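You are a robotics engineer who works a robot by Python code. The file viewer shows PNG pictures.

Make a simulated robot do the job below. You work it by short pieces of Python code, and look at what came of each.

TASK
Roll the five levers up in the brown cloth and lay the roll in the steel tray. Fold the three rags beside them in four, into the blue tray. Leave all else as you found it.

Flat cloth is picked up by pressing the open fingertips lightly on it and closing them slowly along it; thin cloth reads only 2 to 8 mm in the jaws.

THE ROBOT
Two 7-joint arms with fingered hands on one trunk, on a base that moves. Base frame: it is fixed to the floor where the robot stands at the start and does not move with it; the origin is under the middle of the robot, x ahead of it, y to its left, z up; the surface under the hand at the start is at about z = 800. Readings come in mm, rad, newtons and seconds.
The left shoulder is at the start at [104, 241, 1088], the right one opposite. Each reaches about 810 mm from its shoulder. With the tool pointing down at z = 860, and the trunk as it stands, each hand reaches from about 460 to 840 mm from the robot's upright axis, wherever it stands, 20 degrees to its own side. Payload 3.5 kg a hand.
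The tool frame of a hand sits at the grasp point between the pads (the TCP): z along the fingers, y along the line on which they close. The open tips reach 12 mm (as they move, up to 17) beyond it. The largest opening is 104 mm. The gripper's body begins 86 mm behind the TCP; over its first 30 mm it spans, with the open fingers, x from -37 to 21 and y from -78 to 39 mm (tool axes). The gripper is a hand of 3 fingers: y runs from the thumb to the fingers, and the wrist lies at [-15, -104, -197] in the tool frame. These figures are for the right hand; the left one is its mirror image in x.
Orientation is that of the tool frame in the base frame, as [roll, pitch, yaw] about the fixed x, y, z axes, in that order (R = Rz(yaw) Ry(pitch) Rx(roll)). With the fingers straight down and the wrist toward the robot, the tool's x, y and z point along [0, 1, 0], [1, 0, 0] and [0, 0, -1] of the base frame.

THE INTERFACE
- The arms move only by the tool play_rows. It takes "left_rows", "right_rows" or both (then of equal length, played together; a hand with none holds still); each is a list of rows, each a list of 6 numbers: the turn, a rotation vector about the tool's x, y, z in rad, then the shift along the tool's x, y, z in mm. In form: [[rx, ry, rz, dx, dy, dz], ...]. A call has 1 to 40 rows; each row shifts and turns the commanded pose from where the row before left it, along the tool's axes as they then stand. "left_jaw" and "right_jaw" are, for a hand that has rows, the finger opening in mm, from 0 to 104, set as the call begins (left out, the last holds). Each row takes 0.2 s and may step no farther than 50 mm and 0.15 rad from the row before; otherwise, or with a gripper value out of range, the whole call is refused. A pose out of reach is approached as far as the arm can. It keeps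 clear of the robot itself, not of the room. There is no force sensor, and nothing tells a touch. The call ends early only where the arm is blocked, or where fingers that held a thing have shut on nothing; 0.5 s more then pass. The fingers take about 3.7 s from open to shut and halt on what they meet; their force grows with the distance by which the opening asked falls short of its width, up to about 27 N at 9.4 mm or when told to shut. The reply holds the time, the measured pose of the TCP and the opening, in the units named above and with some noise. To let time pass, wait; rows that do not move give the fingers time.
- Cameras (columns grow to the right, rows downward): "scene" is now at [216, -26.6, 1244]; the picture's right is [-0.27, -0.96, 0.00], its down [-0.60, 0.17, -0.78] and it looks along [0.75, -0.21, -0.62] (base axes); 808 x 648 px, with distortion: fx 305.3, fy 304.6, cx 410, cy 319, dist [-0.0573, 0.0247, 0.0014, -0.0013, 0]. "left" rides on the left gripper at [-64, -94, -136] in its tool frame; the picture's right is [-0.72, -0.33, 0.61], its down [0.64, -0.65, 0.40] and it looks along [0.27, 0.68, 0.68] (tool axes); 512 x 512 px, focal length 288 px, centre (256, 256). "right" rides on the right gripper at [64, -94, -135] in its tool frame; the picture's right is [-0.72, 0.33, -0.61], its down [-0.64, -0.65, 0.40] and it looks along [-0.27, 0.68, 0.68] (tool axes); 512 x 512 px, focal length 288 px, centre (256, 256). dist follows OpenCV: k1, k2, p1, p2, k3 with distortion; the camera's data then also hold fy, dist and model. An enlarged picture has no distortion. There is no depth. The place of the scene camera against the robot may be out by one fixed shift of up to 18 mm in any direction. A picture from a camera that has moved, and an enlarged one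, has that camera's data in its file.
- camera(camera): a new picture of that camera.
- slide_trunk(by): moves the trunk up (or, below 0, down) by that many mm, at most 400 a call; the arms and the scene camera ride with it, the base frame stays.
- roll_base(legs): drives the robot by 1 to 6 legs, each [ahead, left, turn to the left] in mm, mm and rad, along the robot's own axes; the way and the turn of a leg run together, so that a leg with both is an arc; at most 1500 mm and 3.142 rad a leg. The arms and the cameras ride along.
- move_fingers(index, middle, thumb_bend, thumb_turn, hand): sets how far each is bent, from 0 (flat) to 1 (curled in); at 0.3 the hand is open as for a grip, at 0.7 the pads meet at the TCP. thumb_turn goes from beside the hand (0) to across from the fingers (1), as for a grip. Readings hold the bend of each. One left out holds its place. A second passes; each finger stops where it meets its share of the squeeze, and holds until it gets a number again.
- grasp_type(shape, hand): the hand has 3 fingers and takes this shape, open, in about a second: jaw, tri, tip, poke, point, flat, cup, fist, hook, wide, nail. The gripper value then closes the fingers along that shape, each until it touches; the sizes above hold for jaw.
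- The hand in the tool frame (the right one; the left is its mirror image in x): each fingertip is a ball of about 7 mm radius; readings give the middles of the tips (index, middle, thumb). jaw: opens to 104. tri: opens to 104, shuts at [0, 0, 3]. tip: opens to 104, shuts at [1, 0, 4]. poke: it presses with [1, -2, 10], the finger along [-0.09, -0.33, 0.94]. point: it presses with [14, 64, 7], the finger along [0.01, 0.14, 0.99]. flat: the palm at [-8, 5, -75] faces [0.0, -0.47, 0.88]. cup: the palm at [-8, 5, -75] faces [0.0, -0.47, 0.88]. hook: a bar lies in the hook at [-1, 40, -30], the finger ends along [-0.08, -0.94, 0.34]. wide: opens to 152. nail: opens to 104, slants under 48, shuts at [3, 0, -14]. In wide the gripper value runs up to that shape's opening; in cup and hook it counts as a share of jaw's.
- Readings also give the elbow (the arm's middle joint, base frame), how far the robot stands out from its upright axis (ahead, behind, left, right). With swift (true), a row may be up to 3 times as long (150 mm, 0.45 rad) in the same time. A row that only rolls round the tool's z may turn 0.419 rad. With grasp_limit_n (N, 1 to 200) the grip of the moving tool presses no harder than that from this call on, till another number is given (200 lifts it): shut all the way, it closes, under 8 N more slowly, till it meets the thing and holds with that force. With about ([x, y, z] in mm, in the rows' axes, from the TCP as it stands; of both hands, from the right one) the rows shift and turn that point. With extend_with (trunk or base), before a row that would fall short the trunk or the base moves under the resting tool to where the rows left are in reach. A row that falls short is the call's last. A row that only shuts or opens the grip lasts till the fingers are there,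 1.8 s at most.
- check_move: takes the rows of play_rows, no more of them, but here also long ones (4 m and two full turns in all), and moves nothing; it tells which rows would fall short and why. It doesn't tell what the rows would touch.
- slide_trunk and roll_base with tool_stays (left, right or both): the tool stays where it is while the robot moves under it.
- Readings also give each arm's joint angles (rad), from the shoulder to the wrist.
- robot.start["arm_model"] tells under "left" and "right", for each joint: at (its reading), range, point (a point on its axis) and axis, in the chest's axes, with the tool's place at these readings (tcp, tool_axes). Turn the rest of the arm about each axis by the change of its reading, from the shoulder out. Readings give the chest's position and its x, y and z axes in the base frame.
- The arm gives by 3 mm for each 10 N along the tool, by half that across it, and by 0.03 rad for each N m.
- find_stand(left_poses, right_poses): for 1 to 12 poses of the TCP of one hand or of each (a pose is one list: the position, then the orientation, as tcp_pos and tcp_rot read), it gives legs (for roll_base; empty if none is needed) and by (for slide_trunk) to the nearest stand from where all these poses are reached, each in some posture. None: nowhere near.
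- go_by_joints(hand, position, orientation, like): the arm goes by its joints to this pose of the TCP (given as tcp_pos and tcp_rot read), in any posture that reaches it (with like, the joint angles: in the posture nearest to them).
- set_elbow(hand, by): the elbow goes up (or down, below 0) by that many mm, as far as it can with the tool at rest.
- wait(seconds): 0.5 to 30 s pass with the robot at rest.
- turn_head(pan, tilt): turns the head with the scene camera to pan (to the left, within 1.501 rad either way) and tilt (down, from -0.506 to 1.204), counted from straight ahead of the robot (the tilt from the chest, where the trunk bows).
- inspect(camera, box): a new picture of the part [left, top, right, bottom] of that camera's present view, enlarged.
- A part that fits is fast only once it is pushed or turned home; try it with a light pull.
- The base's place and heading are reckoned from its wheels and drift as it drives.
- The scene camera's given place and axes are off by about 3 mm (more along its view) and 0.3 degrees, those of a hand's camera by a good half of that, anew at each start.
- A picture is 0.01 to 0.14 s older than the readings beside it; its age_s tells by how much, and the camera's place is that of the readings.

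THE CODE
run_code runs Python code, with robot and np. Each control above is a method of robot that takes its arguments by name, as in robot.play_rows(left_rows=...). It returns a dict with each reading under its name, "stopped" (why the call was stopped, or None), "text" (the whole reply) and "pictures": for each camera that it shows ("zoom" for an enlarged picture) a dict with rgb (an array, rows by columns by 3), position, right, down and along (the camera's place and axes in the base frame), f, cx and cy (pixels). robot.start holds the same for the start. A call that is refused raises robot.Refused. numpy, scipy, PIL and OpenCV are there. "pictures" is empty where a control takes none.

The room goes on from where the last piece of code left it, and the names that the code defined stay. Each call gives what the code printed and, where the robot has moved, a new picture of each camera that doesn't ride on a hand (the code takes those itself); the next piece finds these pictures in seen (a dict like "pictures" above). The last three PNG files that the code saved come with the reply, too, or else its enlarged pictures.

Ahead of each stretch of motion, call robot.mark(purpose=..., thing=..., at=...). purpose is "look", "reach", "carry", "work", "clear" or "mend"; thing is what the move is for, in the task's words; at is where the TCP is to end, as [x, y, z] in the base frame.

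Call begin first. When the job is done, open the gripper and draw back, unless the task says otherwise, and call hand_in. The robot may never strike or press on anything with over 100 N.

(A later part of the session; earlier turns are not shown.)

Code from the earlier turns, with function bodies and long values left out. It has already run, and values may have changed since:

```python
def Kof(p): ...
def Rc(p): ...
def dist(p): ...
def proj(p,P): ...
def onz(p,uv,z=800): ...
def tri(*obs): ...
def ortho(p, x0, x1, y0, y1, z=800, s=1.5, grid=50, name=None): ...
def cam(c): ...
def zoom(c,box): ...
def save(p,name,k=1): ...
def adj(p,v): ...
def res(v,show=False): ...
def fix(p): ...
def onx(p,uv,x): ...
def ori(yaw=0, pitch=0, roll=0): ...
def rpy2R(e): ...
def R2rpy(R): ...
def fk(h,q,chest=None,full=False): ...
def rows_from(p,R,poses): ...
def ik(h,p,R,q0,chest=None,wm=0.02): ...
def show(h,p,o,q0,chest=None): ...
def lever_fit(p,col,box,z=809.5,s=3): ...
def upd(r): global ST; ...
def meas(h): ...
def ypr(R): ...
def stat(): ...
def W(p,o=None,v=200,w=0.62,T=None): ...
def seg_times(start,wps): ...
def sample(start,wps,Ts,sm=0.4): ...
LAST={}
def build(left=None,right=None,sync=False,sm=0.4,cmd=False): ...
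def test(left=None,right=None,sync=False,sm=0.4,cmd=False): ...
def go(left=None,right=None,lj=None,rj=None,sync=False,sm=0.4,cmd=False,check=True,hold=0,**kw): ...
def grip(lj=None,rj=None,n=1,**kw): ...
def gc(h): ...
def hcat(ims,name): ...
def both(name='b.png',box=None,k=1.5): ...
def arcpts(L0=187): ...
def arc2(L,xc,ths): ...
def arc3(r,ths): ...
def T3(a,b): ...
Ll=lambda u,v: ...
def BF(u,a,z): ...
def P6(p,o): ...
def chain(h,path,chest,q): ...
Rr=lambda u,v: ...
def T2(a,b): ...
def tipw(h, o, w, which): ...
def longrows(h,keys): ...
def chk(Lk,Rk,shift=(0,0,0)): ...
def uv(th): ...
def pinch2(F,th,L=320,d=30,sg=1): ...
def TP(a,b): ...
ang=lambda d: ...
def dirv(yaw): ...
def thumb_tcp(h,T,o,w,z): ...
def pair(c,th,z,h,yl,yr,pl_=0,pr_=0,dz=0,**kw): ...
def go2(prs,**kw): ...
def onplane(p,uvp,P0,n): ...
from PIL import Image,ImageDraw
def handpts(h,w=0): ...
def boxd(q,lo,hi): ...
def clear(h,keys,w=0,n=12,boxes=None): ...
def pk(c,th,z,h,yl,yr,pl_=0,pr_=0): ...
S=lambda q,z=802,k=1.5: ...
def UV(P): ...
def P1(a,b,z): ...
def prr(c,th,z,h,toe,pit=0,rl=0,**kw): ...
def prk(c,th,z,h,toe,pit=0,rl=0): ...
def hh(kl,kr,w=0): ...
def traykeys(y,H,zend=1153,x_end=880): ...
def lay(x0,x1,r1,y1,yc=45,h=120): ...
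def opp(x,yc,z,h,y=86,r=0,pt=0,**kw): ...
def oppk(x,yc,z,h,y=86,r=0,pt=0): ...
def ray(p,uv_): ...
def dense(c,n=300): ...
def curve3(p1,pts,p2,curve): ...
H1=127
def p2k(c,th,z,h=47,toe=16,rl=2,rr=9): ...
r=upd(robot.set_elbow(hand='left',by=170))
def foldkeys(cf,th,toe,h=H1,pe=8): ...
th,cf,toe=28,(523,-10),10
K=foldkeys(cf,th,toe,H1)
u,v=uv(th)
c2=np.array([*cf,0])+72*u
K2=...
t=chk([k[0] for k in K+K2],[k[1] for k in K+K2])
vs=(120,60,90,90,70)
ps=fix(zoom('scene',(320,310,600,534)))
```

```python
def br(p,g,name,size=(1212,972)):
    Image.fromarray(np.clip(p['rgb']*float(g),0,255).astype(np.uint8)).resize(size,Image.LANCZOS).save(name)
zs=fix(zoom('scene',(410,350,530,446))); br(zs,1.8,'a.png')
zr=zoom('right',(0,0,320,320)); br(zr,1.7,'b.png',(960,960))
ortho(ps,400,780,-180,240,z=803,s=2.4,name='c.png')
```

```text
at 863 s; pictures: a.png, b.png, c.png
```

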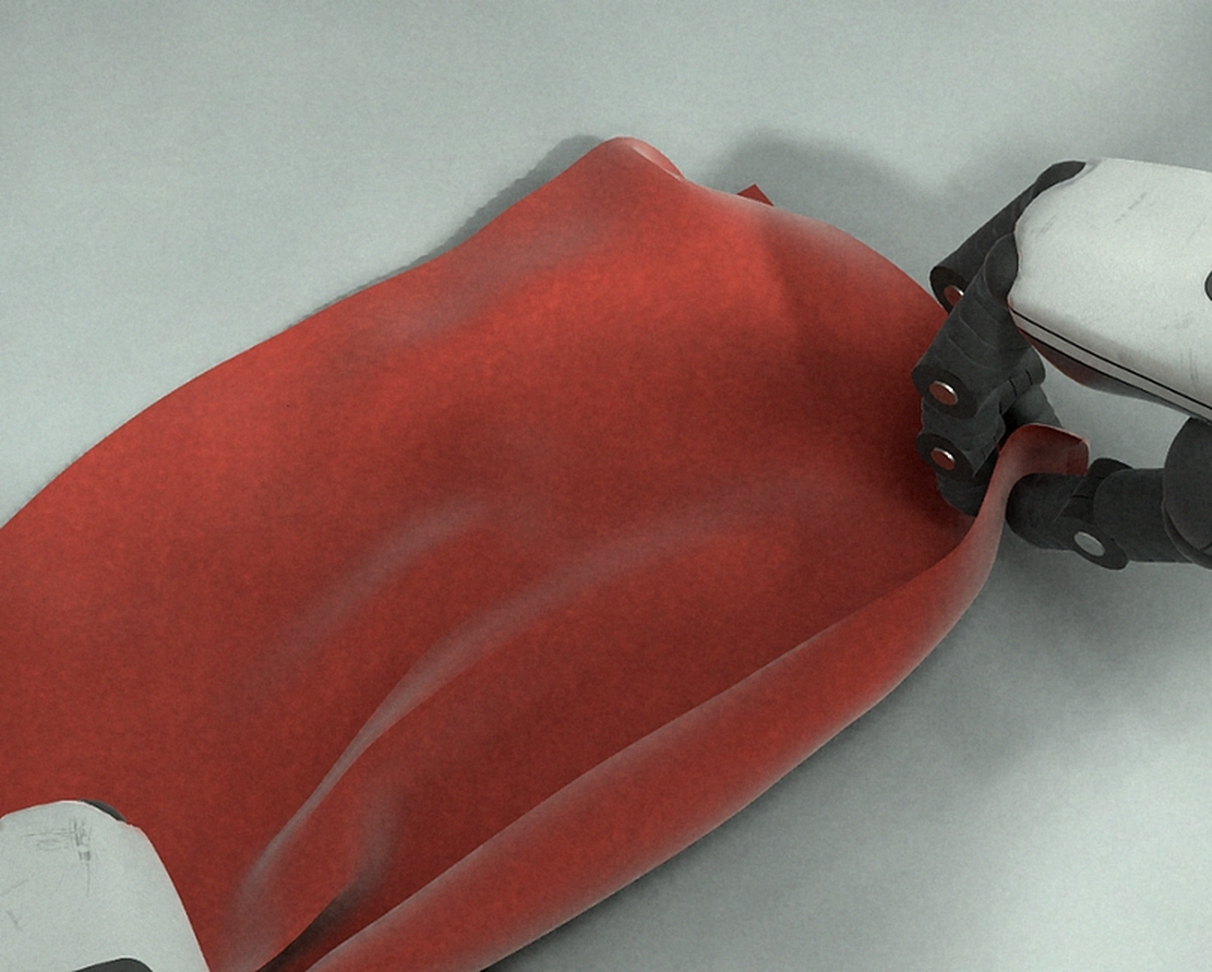

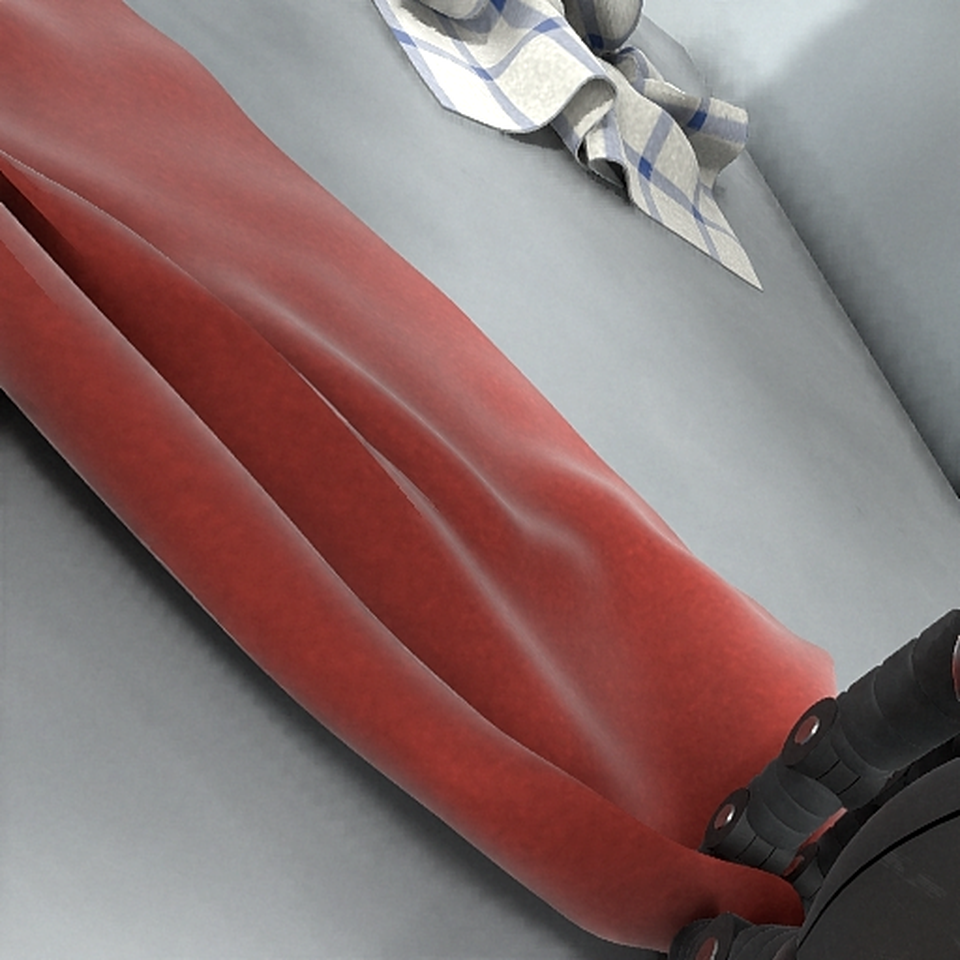

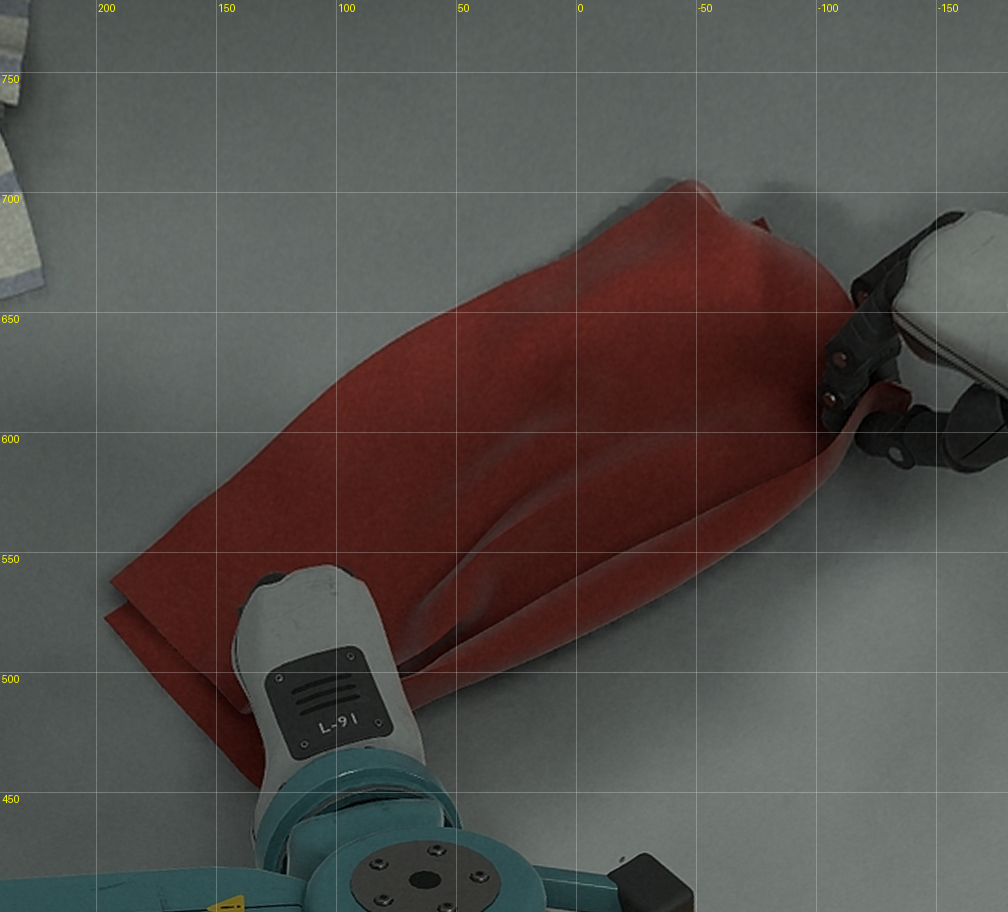

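```python
u,v=uv(28)
pl0,pr0=LAST['left'][0],LAST['right'][0]
for d,yl,ptl in ((22,10,3),(22,5,8),(22,0,12),(22,-5,15),(45,0,0),(45,-5,4),(45,-10,8)):
    print(d,yl,ptl,chk([(pl0-d*u+[0,0,2],(yl,ptl))],[(pr0-d*u+[0,0,2],(30,22))])[:110].split('left fingertips')[0])
```

```text
22 10 3 every row is in reach

22 5 8 every row is in reach

22 0 12 every row is in reach

22 -5 15 every row is in reach

45 0 0 every row is in reach

45 -5 4 every row is in reach

45 -10 8 every row is in reach
at 863 s; pictures: scene
```

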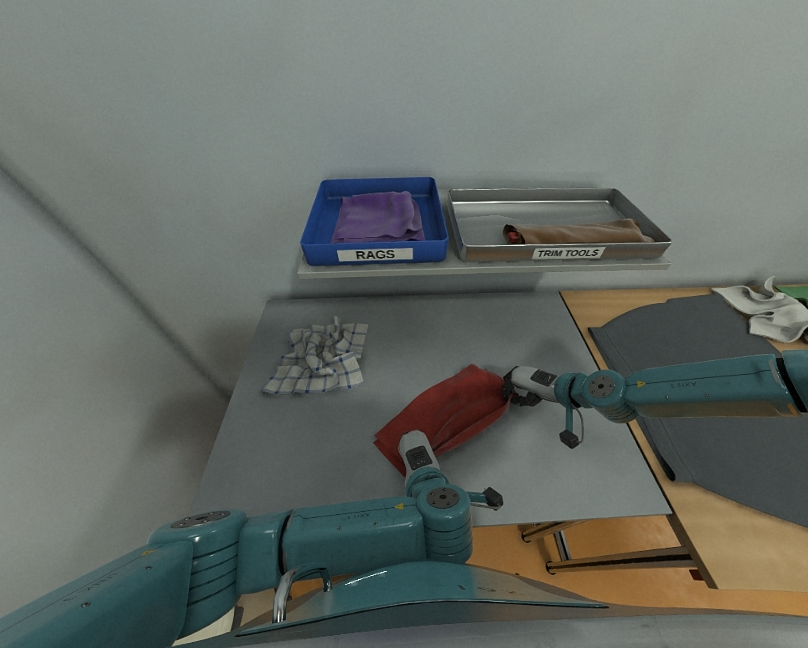

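```python
robot.mark(purpose='work',thing='red rag',at=np.round(pl0-22*u).tolist())
pl1=pl0-22*u+2*v+[0,0,0]; pr1=pr0-22*u-2*v+[0,0,0]
go(left=[W(pl1,(4,12),v=40,w=0.4)],right=[W(pr1,(30,26),v=40,w=0.4)],sync=True,cmd=True)
both('a.png')
ps=fix(zoom('scene',(320,310,600,534))); save(ps,'b.png',1.5)
```

```text
left at [455.9 100.5 825. ] [ 4.1 11.8 -0.1] err [-0.4 -0.1  1. ] w 1.1 tips [[-6.3, 8.9, 5.3], [10.8, 7.2, 3.8], [-2.9, -5.6, 0.8]]
right at [ 577.7 -127.6  824.5] [29.8 26.   0.1] err [ 0.3 -0.4  0.5] w 3.7 tips [[6.8, 7.7, 4.2], [-12.3, 6.0, 1.9], [0.9, -5.7, 1.0]]
["left joints allow a turn about the tool's z of: [2.094, -0.698]", "right joints allow a turn about the tool's z of: [3.84, -1.047]"]
at 866 s; pictures: scene, a.png, b.png
```

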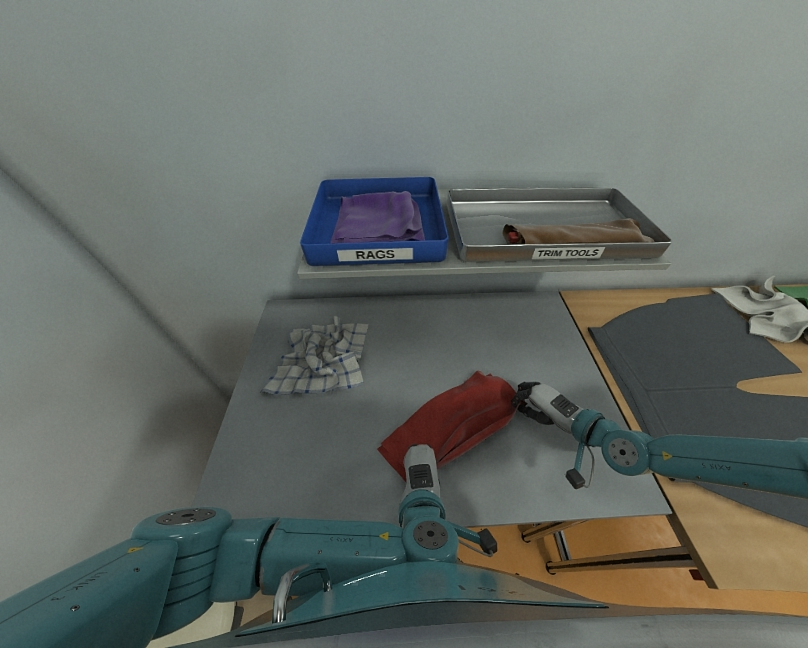

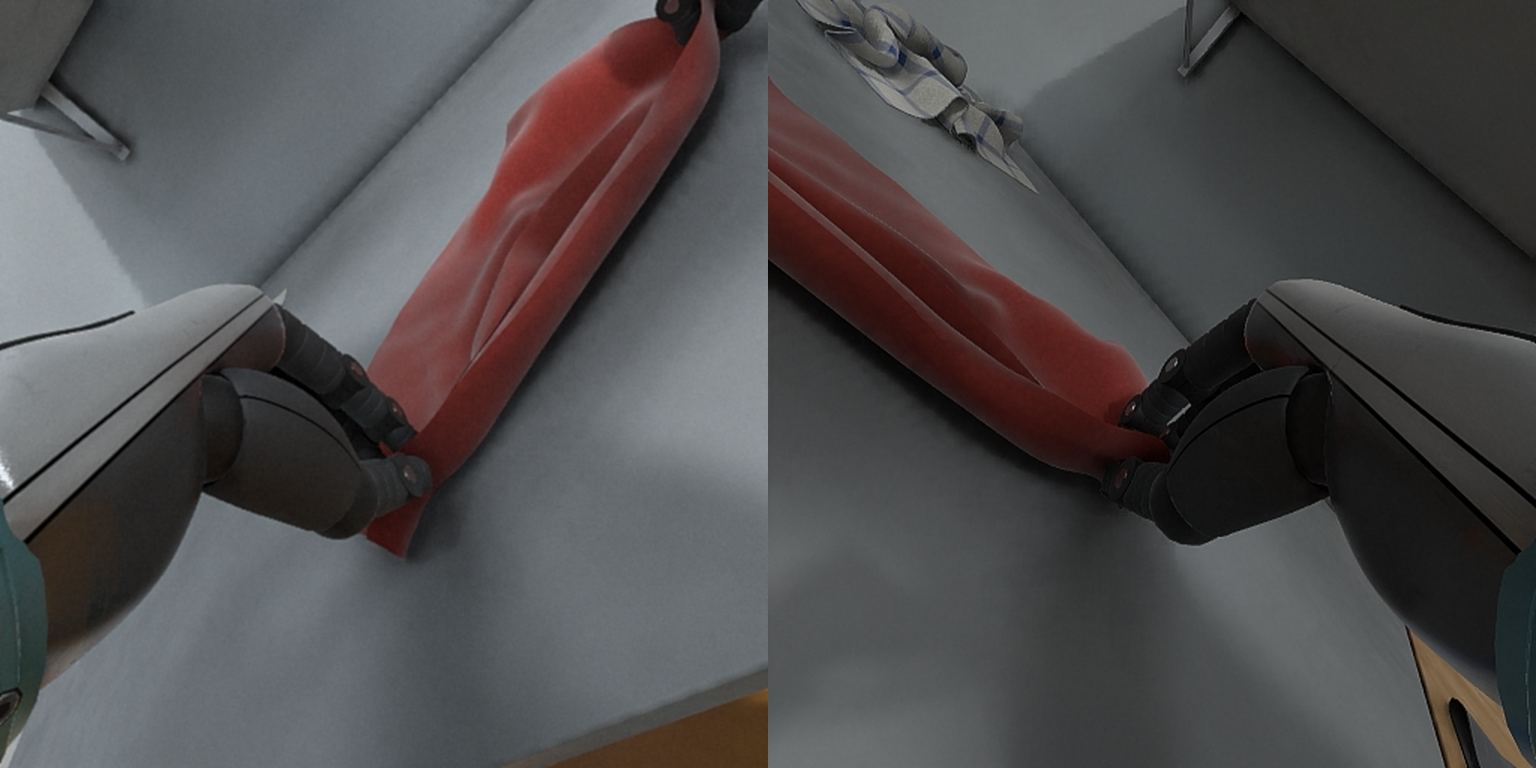

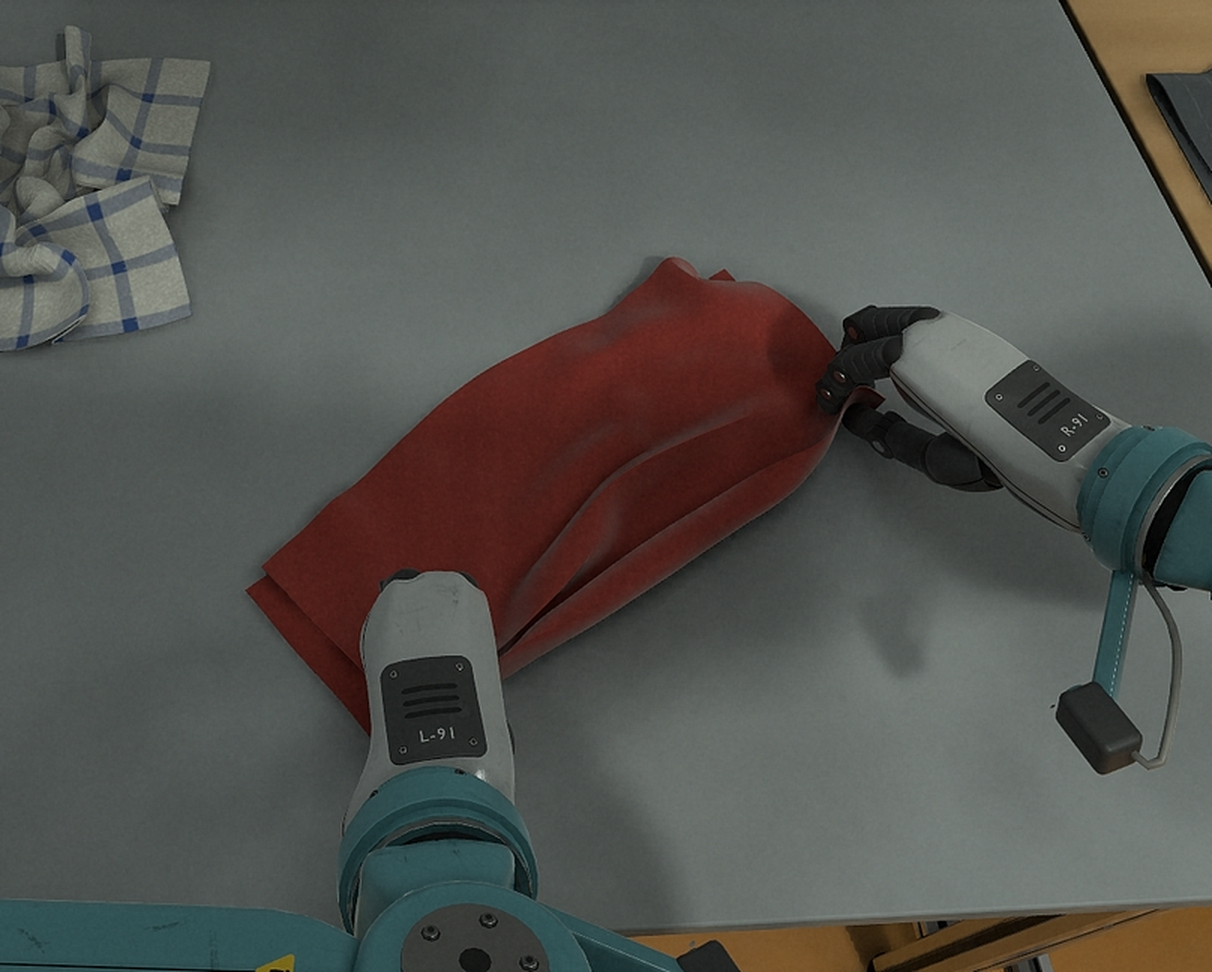

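```python
robot.mark(purpose='clear',thing='red rag',at=np.round(pl1-22*u).tolist())
go(left=[W(pl1-22*u+[0,0,-1],(-3,4),T=1.4)],right=[W(pr1-22*u+[0,0,2],(30,16),T=1.4)],sync=True,cmd=True,lj=34,rj=34)
both('a.png')
ps=fix(zoom('scene',(320,310,600,534))); save(ps,'b.png',1.5)
```

```text
left at [436.2  90.3 824.1] [-3.2  3.8  0. ] err [-0.6  0.   1.1] w 32.3 tips [[-6.1, 22.5, 3.9], [10.5, 23.8, 4.0], [-0.3, -22.8, 2.4]]
right at [ 559.  -137.8  826.1] [29.8 15.9  0.1] err [ 1.  -0.3  0.1] w 33.2 tips [[6.2, 23.8, 3.6], [-11.5, 24.4, 4.1], [0.0, -25.2, 2.6]]
["left joints allow a turn about the tool's z of: [1.92, -0.698]", "right joints allow a turn about the tool's z of: [2.967, -0.175]"]
at 869 s; pictures: scene, a.png, b.png
```

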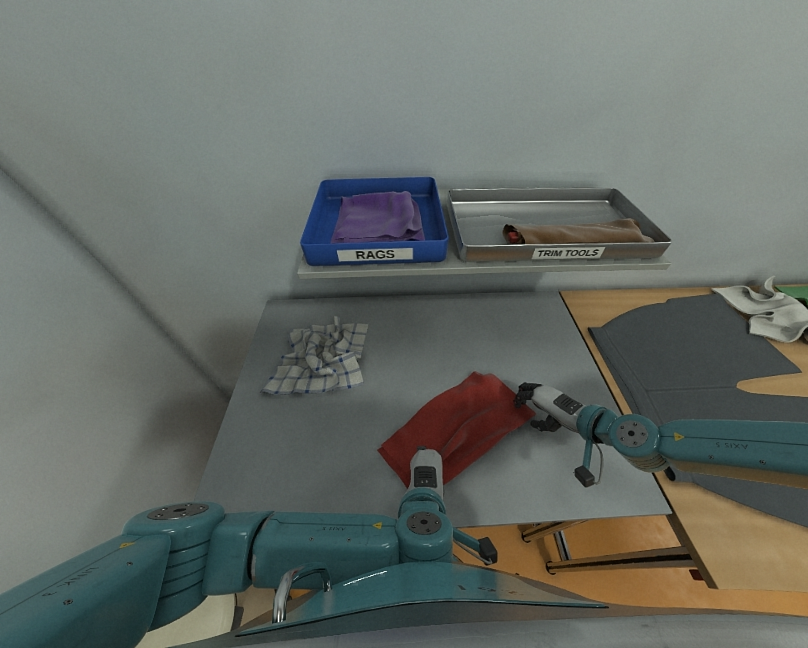

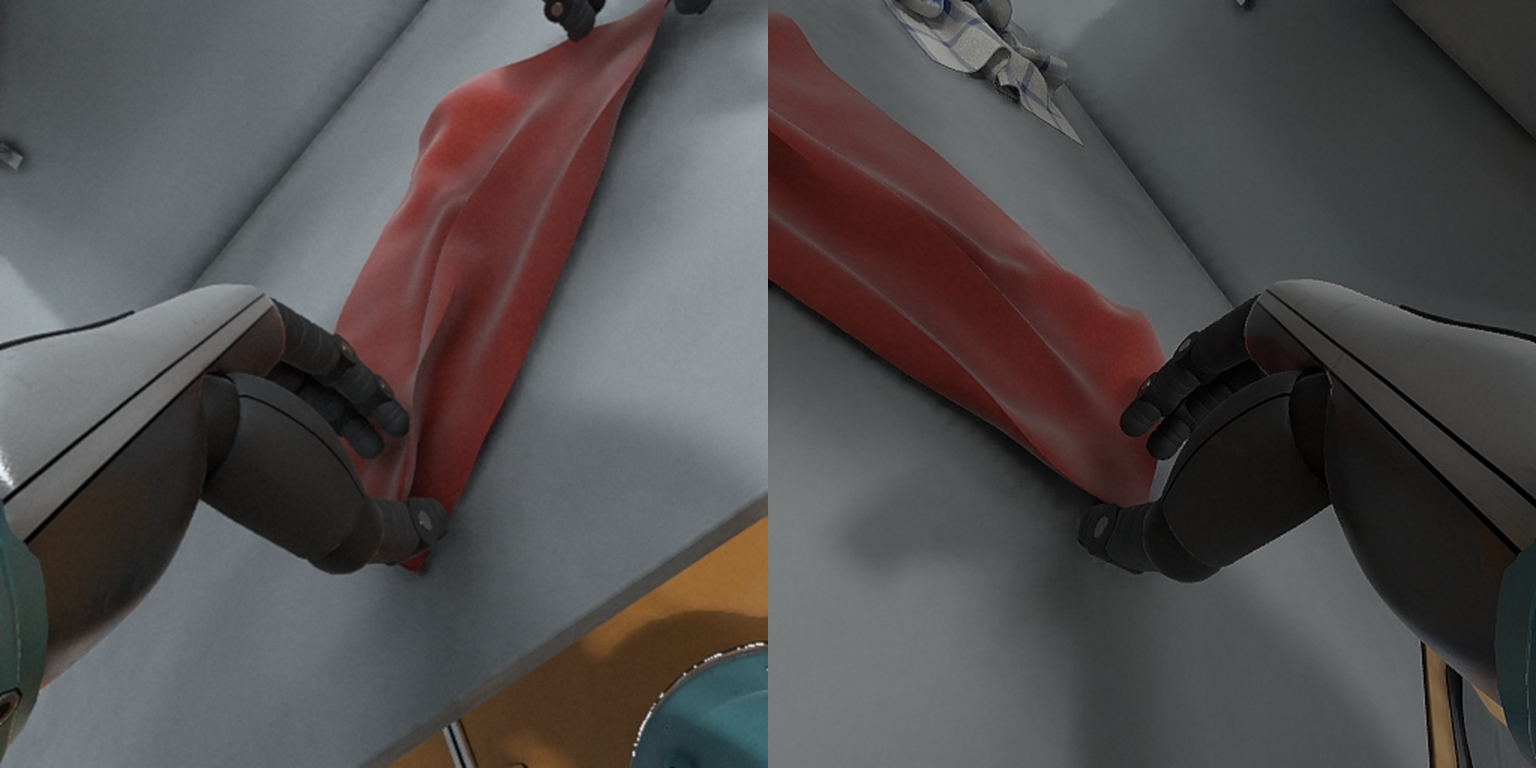

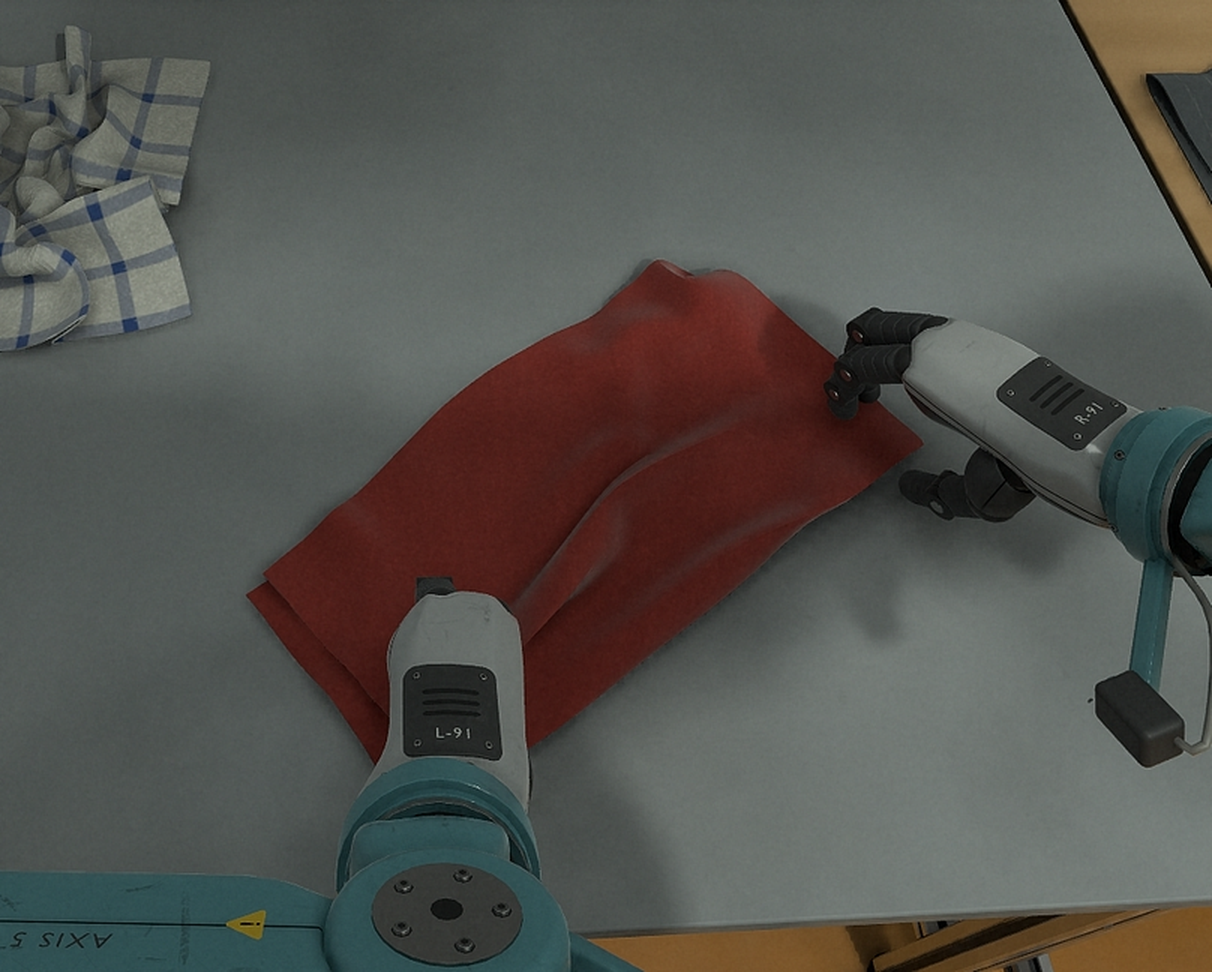

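```python
robot.mark(purpose='reach',thing='red rag',at=[600,20,811])
pl0,pr0=LAST['left'][0],LAST['right'][0]
go(left=[W(pl0+[8,2,35],(-5,3),v=90),W((590,150,900),(-50,0),v=170)],right=[W(pr0+[0,0,35],(26,12),v=90),W((520,-125,900),(-20,0,4),v=170)],sync=True,cmd=True,lj=46,rj=46)
both('a.png')
ps=fix(zoom('scene',(320,310,600,534))); save(ps,'b.png',1.5)
ortho(ps,380,760,-200,220,z=804,s=2.4,name='c.png')
```

```text
Traceback (most recent call last):
  File "code261", line 3, in <module>
    go(left=[W(pl0+[8,2,35],(-5,3),v=90),W((590,150,900),(-50,0),v=170)],right=[W(pr0+[0,0,35],(26,12),v=90),W((520,-125,900),(-20,0,4),v=170)],sync=True,cmd=True,lj=46,rj=46)
    ~~^^^^^^^^^^^^^^^^^^^^^^^^^^^^^^^^^^^^^^^^^^^^^^^^^^^^^^^^^^^^^^^^^^^^^^^^^^^^^^^^^^^^^^^^^^^^^^^^^^^^^^^^^^^^^^^^^^^^^^^^^^^^^^^^^^^^^^^^^^^^^^^^^^^^^^^^^^^^^^^^^^^^^^^^^
  File "code11", line 44, in go
    if 'every row is in reach' not in t: raise RuntimeError(t)
                                         ^^^^^^^^^^^^^^^^^^^^^
RuntimeError: left hand would fall short: row 2, 3 (row 2: the arm would meet the robot's body; short by 8.0 mm and 0.0 rad; another posture of the arm reaches the last pose; with extend_with the robot looks for a place from which the rows are in reach)
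at 869 s; pictures: scene
```

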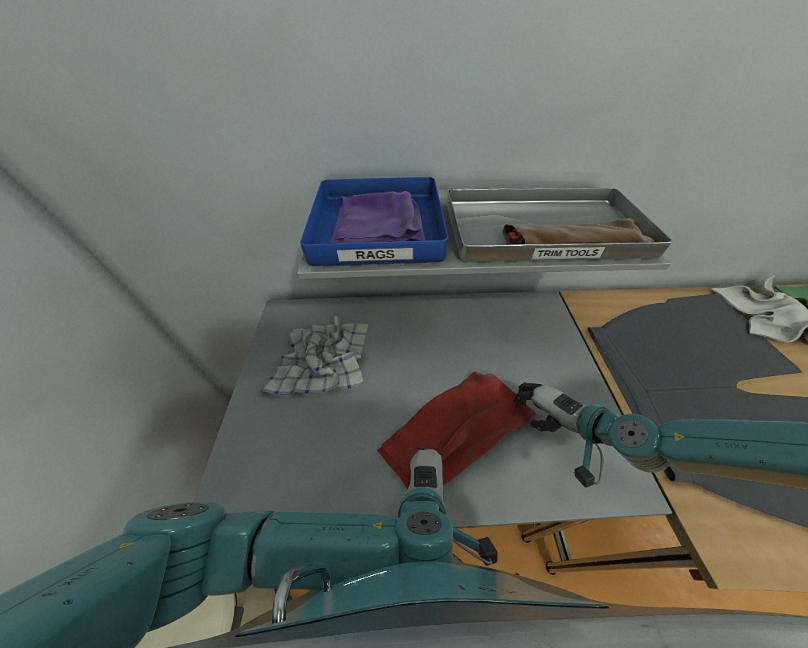

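```python
go(left=[W(pl0+[10,3,24],(-10,-3),v=70),W((590,150,900),(-50,0),v=170)],right=[W(pr0+[0,0,30],(24,12),v=90),W((520,-125,900),(-20,0,4),v=170)],sync=True,cmd=True,lj=46,rj=46)
both('a.png')
ps=fix(zoom('scene',(320,310,600,534))); save(ps,'b.png',1.5)
ortho(ps,380,760,-200,220,z=804,s=2.4,name='c.png')
```

```text
left at [590.1 150.2 901.1] [-50.1   0.    0. ] err [0.1 0.2 1.1] w 44.9 tips [[-6.0, 30.4, 4.1], [10.8, 29.5, 4.0], [0.1, -31.0, 3.3]]
right at [ 520.7 -125.4  900. ] [-20.    0.1   4. ] err [ 0.7 -0.4  0. ] w 44.7 tips [[6.8, 29.9, 4.7], [-10.7, 29.0, 3.7], [-0.1, -30.7, 3.4]]
["left joints allow a turn about the tool's z of: [2.269, -1.745]", "right joints allow a turn about the tool's z of: [1.396, -1.222]"]
at 872 s; pictures: scene, a.png, b.png, c.png
```

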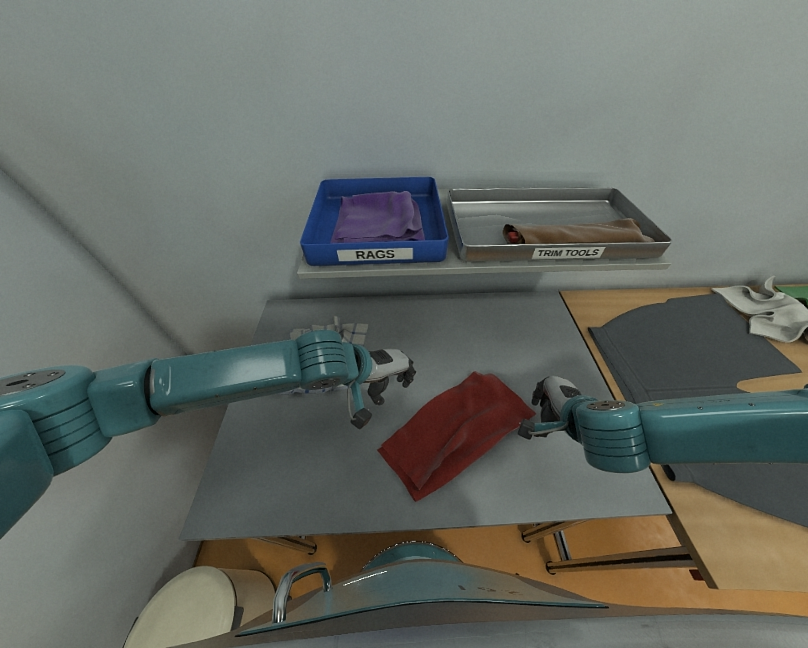

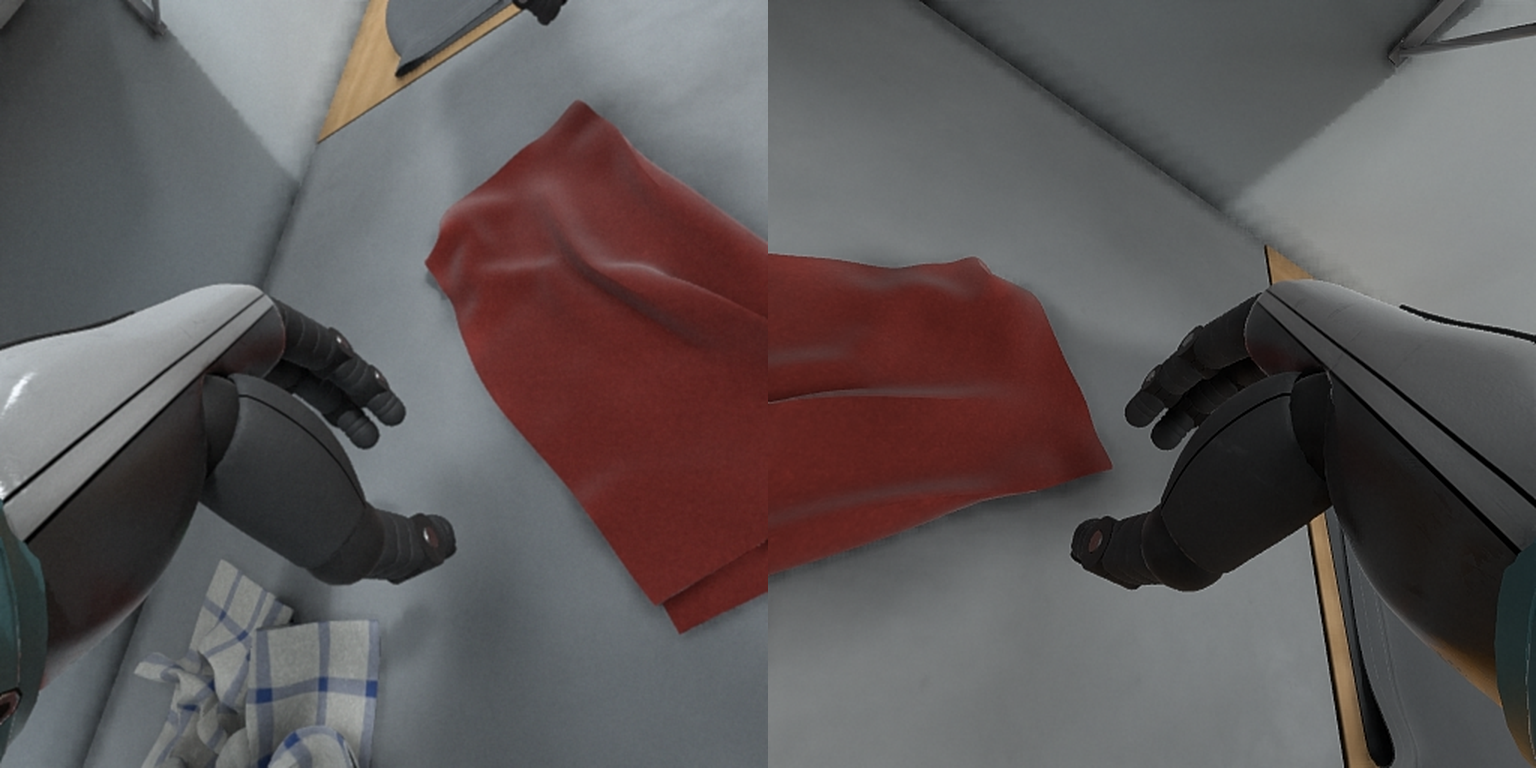

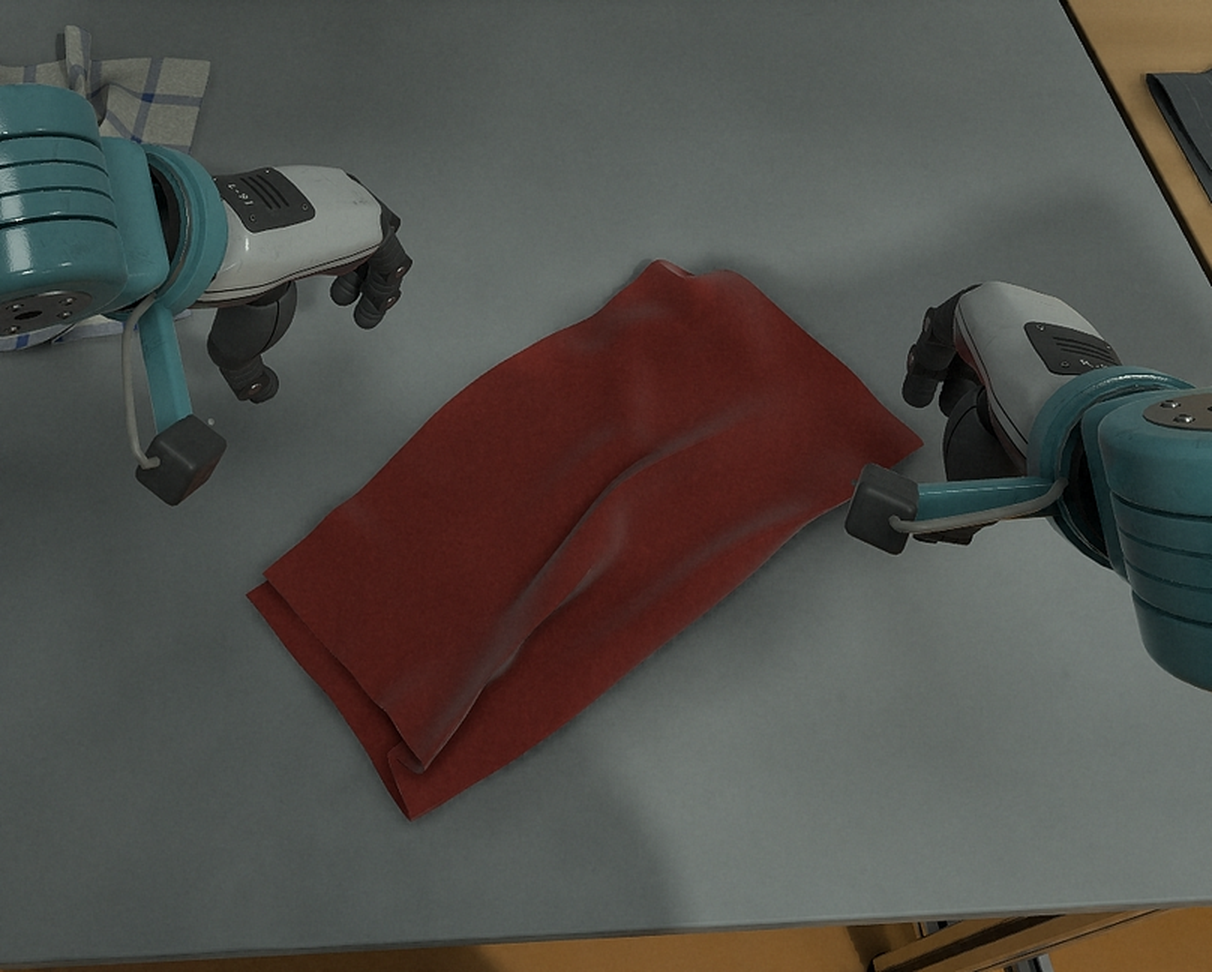

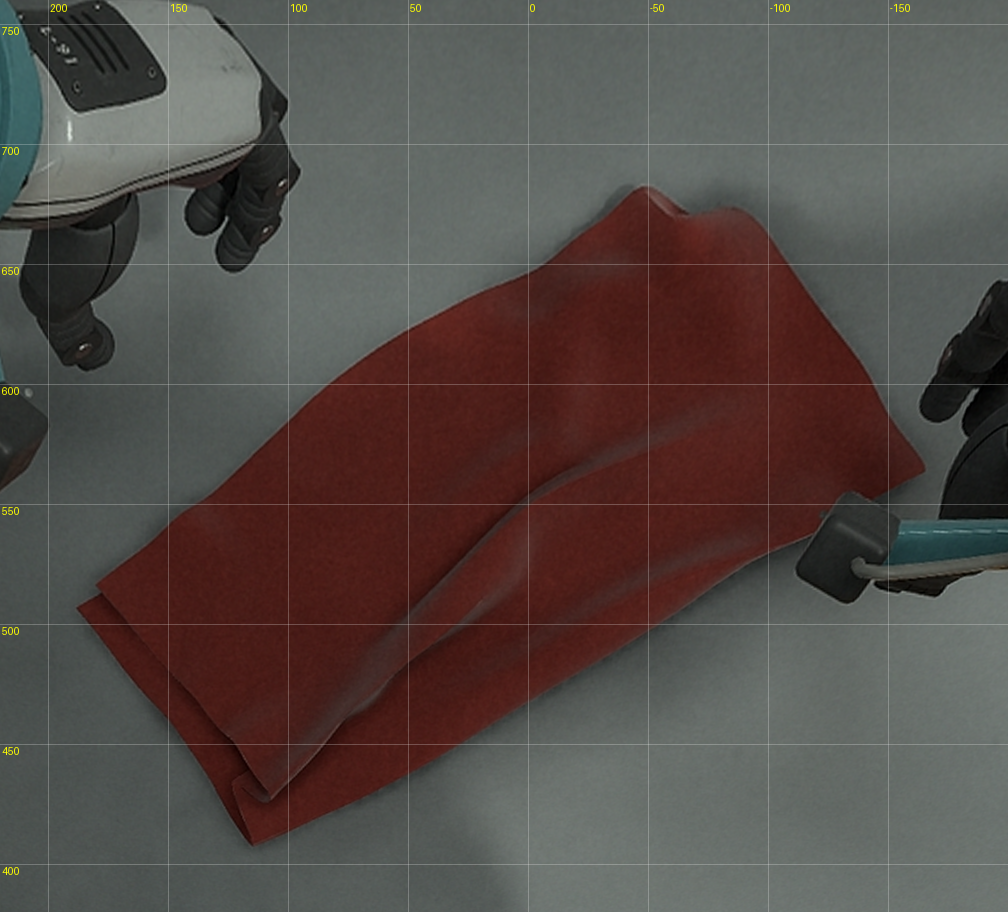

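```python
TH=-60.3; uu,vv=uv(TH); C=np.array([486,-25,0.])+65*vv; H=44
for toe,rl,rr in ((16,4,9),(17,5,8),(16,6,7)):
    K=[p2k(C,TH,850,H+10,toe,rl,rr),p2k(C,TH,810,H,toe,rl,rr),p2k(C,TH,965,H,toe,rl,rr),prk((565,80),-25,1010,H,toe,8,6.5),prk((570,130),0,1100,H,toe,15,6.5)]
    print(hh(*K[1],46),chk([k[0] for k in K],[k[1] for k in K])[:200].split('left fingertips')[0])
TOE,RLl,RLr=17,5,8
def p2w(c,th,z,h,**kw):
    a,b=p2k(c,th,z,h,TOE,RLl,RLr); return W(*a,**kw),W(*b,**kw)
go2([p2w(C,TH,858,H+12,v=150),p2w(C,TH,828,H,v=70)],cmd=True)
both('a.png')
ps=fix(zoom('scene',(320,310,600,534))); save(ps,'b.png',1.5)
```

```text
3 every row is in reach

7 every row is in reach

3 every row is in reach

left at [580.4  29.  829.1] [-77.2  -0.3  -5.3] err [-0.3 -0.   1.1] w 44.9 tips [[-6.0, 30.4, 4.1], [10.8, 29.5, 4.0], [0.1, -31.0, 3.3]]
right at [504.6 -14.9 828.3] [-43.2  -0.1   8. ] err [ 0.4 -0.3  0.3] w 44.7 tips [[6.8, 29.9, 4.7], [-10.7, 29.0, 3.7], [-0.1, -30.7, 3.4]]
["left joints allow a turn about the tool's z of: [0.524, 0.0]", "right joints allow a turn about the tool's z of: [0.873, -6.283]"]
at 874 s; pictures: scene, a.png, b.png
```

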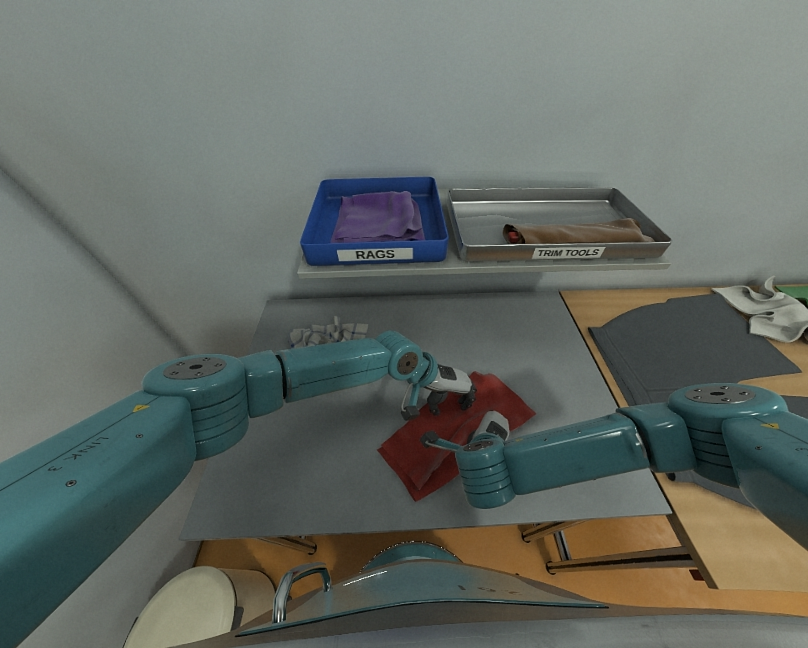

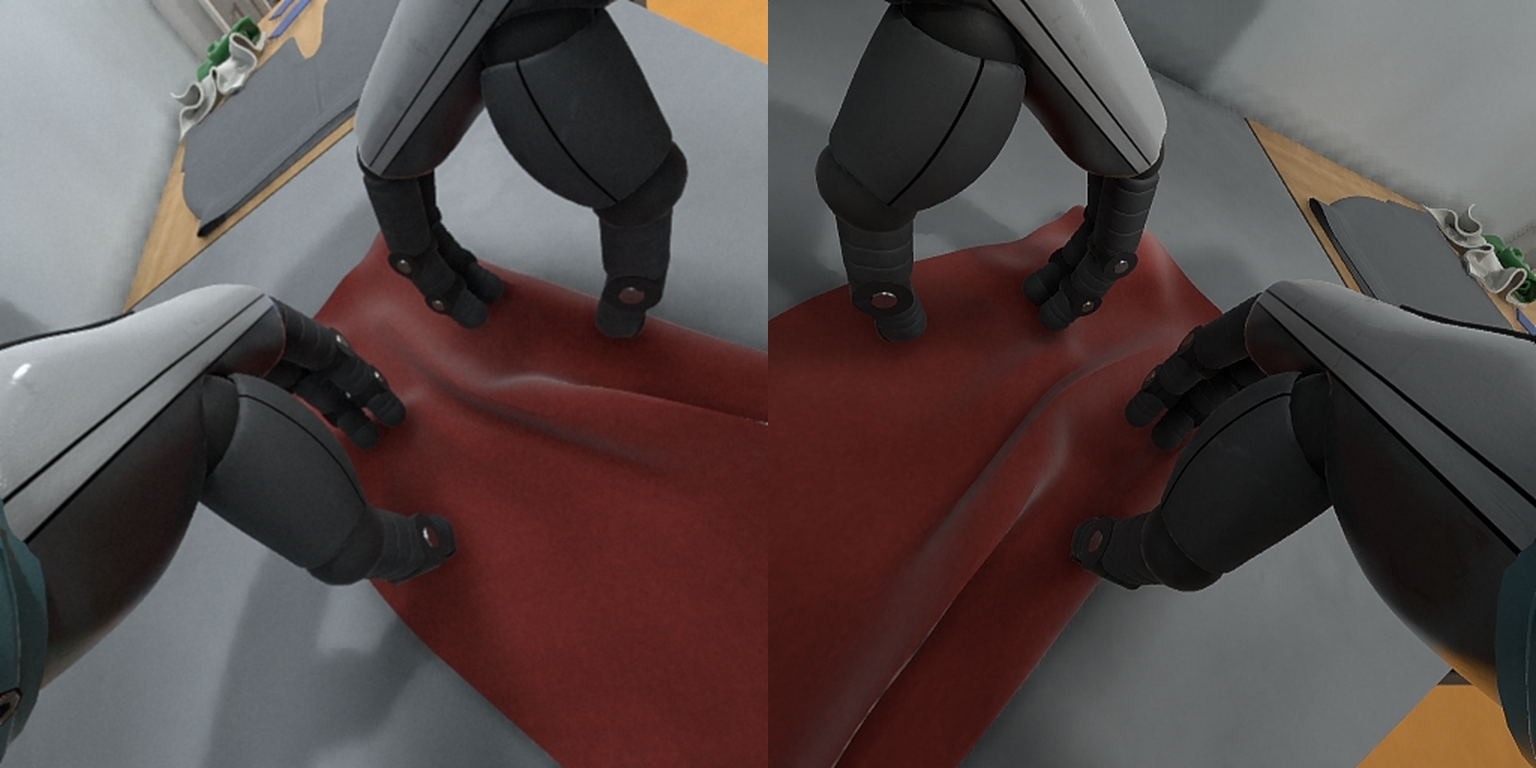

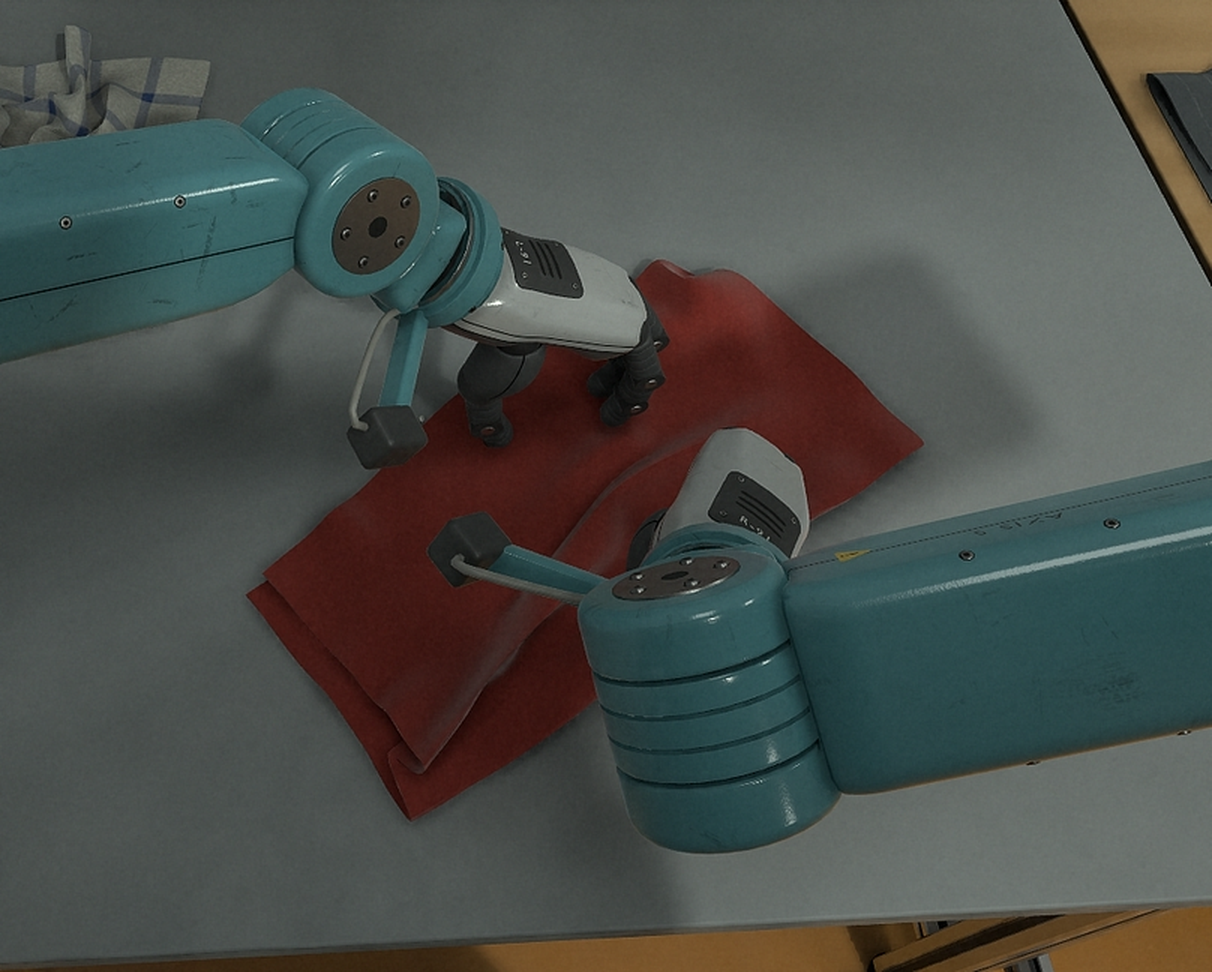

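```python
go2([p2w(C,TH,819,H,v=25),p2w(C,TH,810.5,H,v=25)],cmd=True,lj=52,rj=52)
go2([p2w(C,TH,810.5,H,T=0.8)],lj=32,rj=32,cmd=True)
both('a.png')
ps=fix(zoom('scene',(320,310,600,534))); save(ps,'b.png',1.5)
```

```text
left at [580.3  28.2 813.7] [-77.2   0.3  -5. ] err [-0.4 -0.8  3.2] w 51.0 tips [[-5.9, 33.3, 4.2], [11.7, 32.9, 3.0], [-0.1, -33.7, 3.0]]
right at [505.4 -15.5 813.8] [-43.2   0.4   8. ] err [ 1.2 -0.9  3.3] w 51.7 tips [[6.7, 33.0, 4.0], [-10.2, 32.1, 3.1], [0.1, -33.8, 3.1]]
["left joints allow a turn about the tool's z of: [0.349, 0.0]", "right joints allow a turn about the tool's z of: [1.047, -6.283]"]
left at [580.2  28.1 813.3] [-77.2   0.1  -5.1] err [-0.5 -0.9  2.8] w 18.9 tips [[-5.7, 14.2, 4.1], [10.8, 15.4, 3.0], [-0.8, -16.5, 2.7]]
right at [506.4 -14.6 813.5] [-43.1   0.2   8.2] err [ 2.2 -0.   3. ] w 22.0 tips [[5.8, 15.7, 4.2], [-11.4, 18.0, 3.1], [0.0, -17.7, 2.3]]
["left joints allow a turn about the tool's z of: [0.349, 0.0]", "right joints allow a turn about the tool's z of: [1.047, -6.283]"]
at 878 s; pictures: scene, a.png, b.png
```

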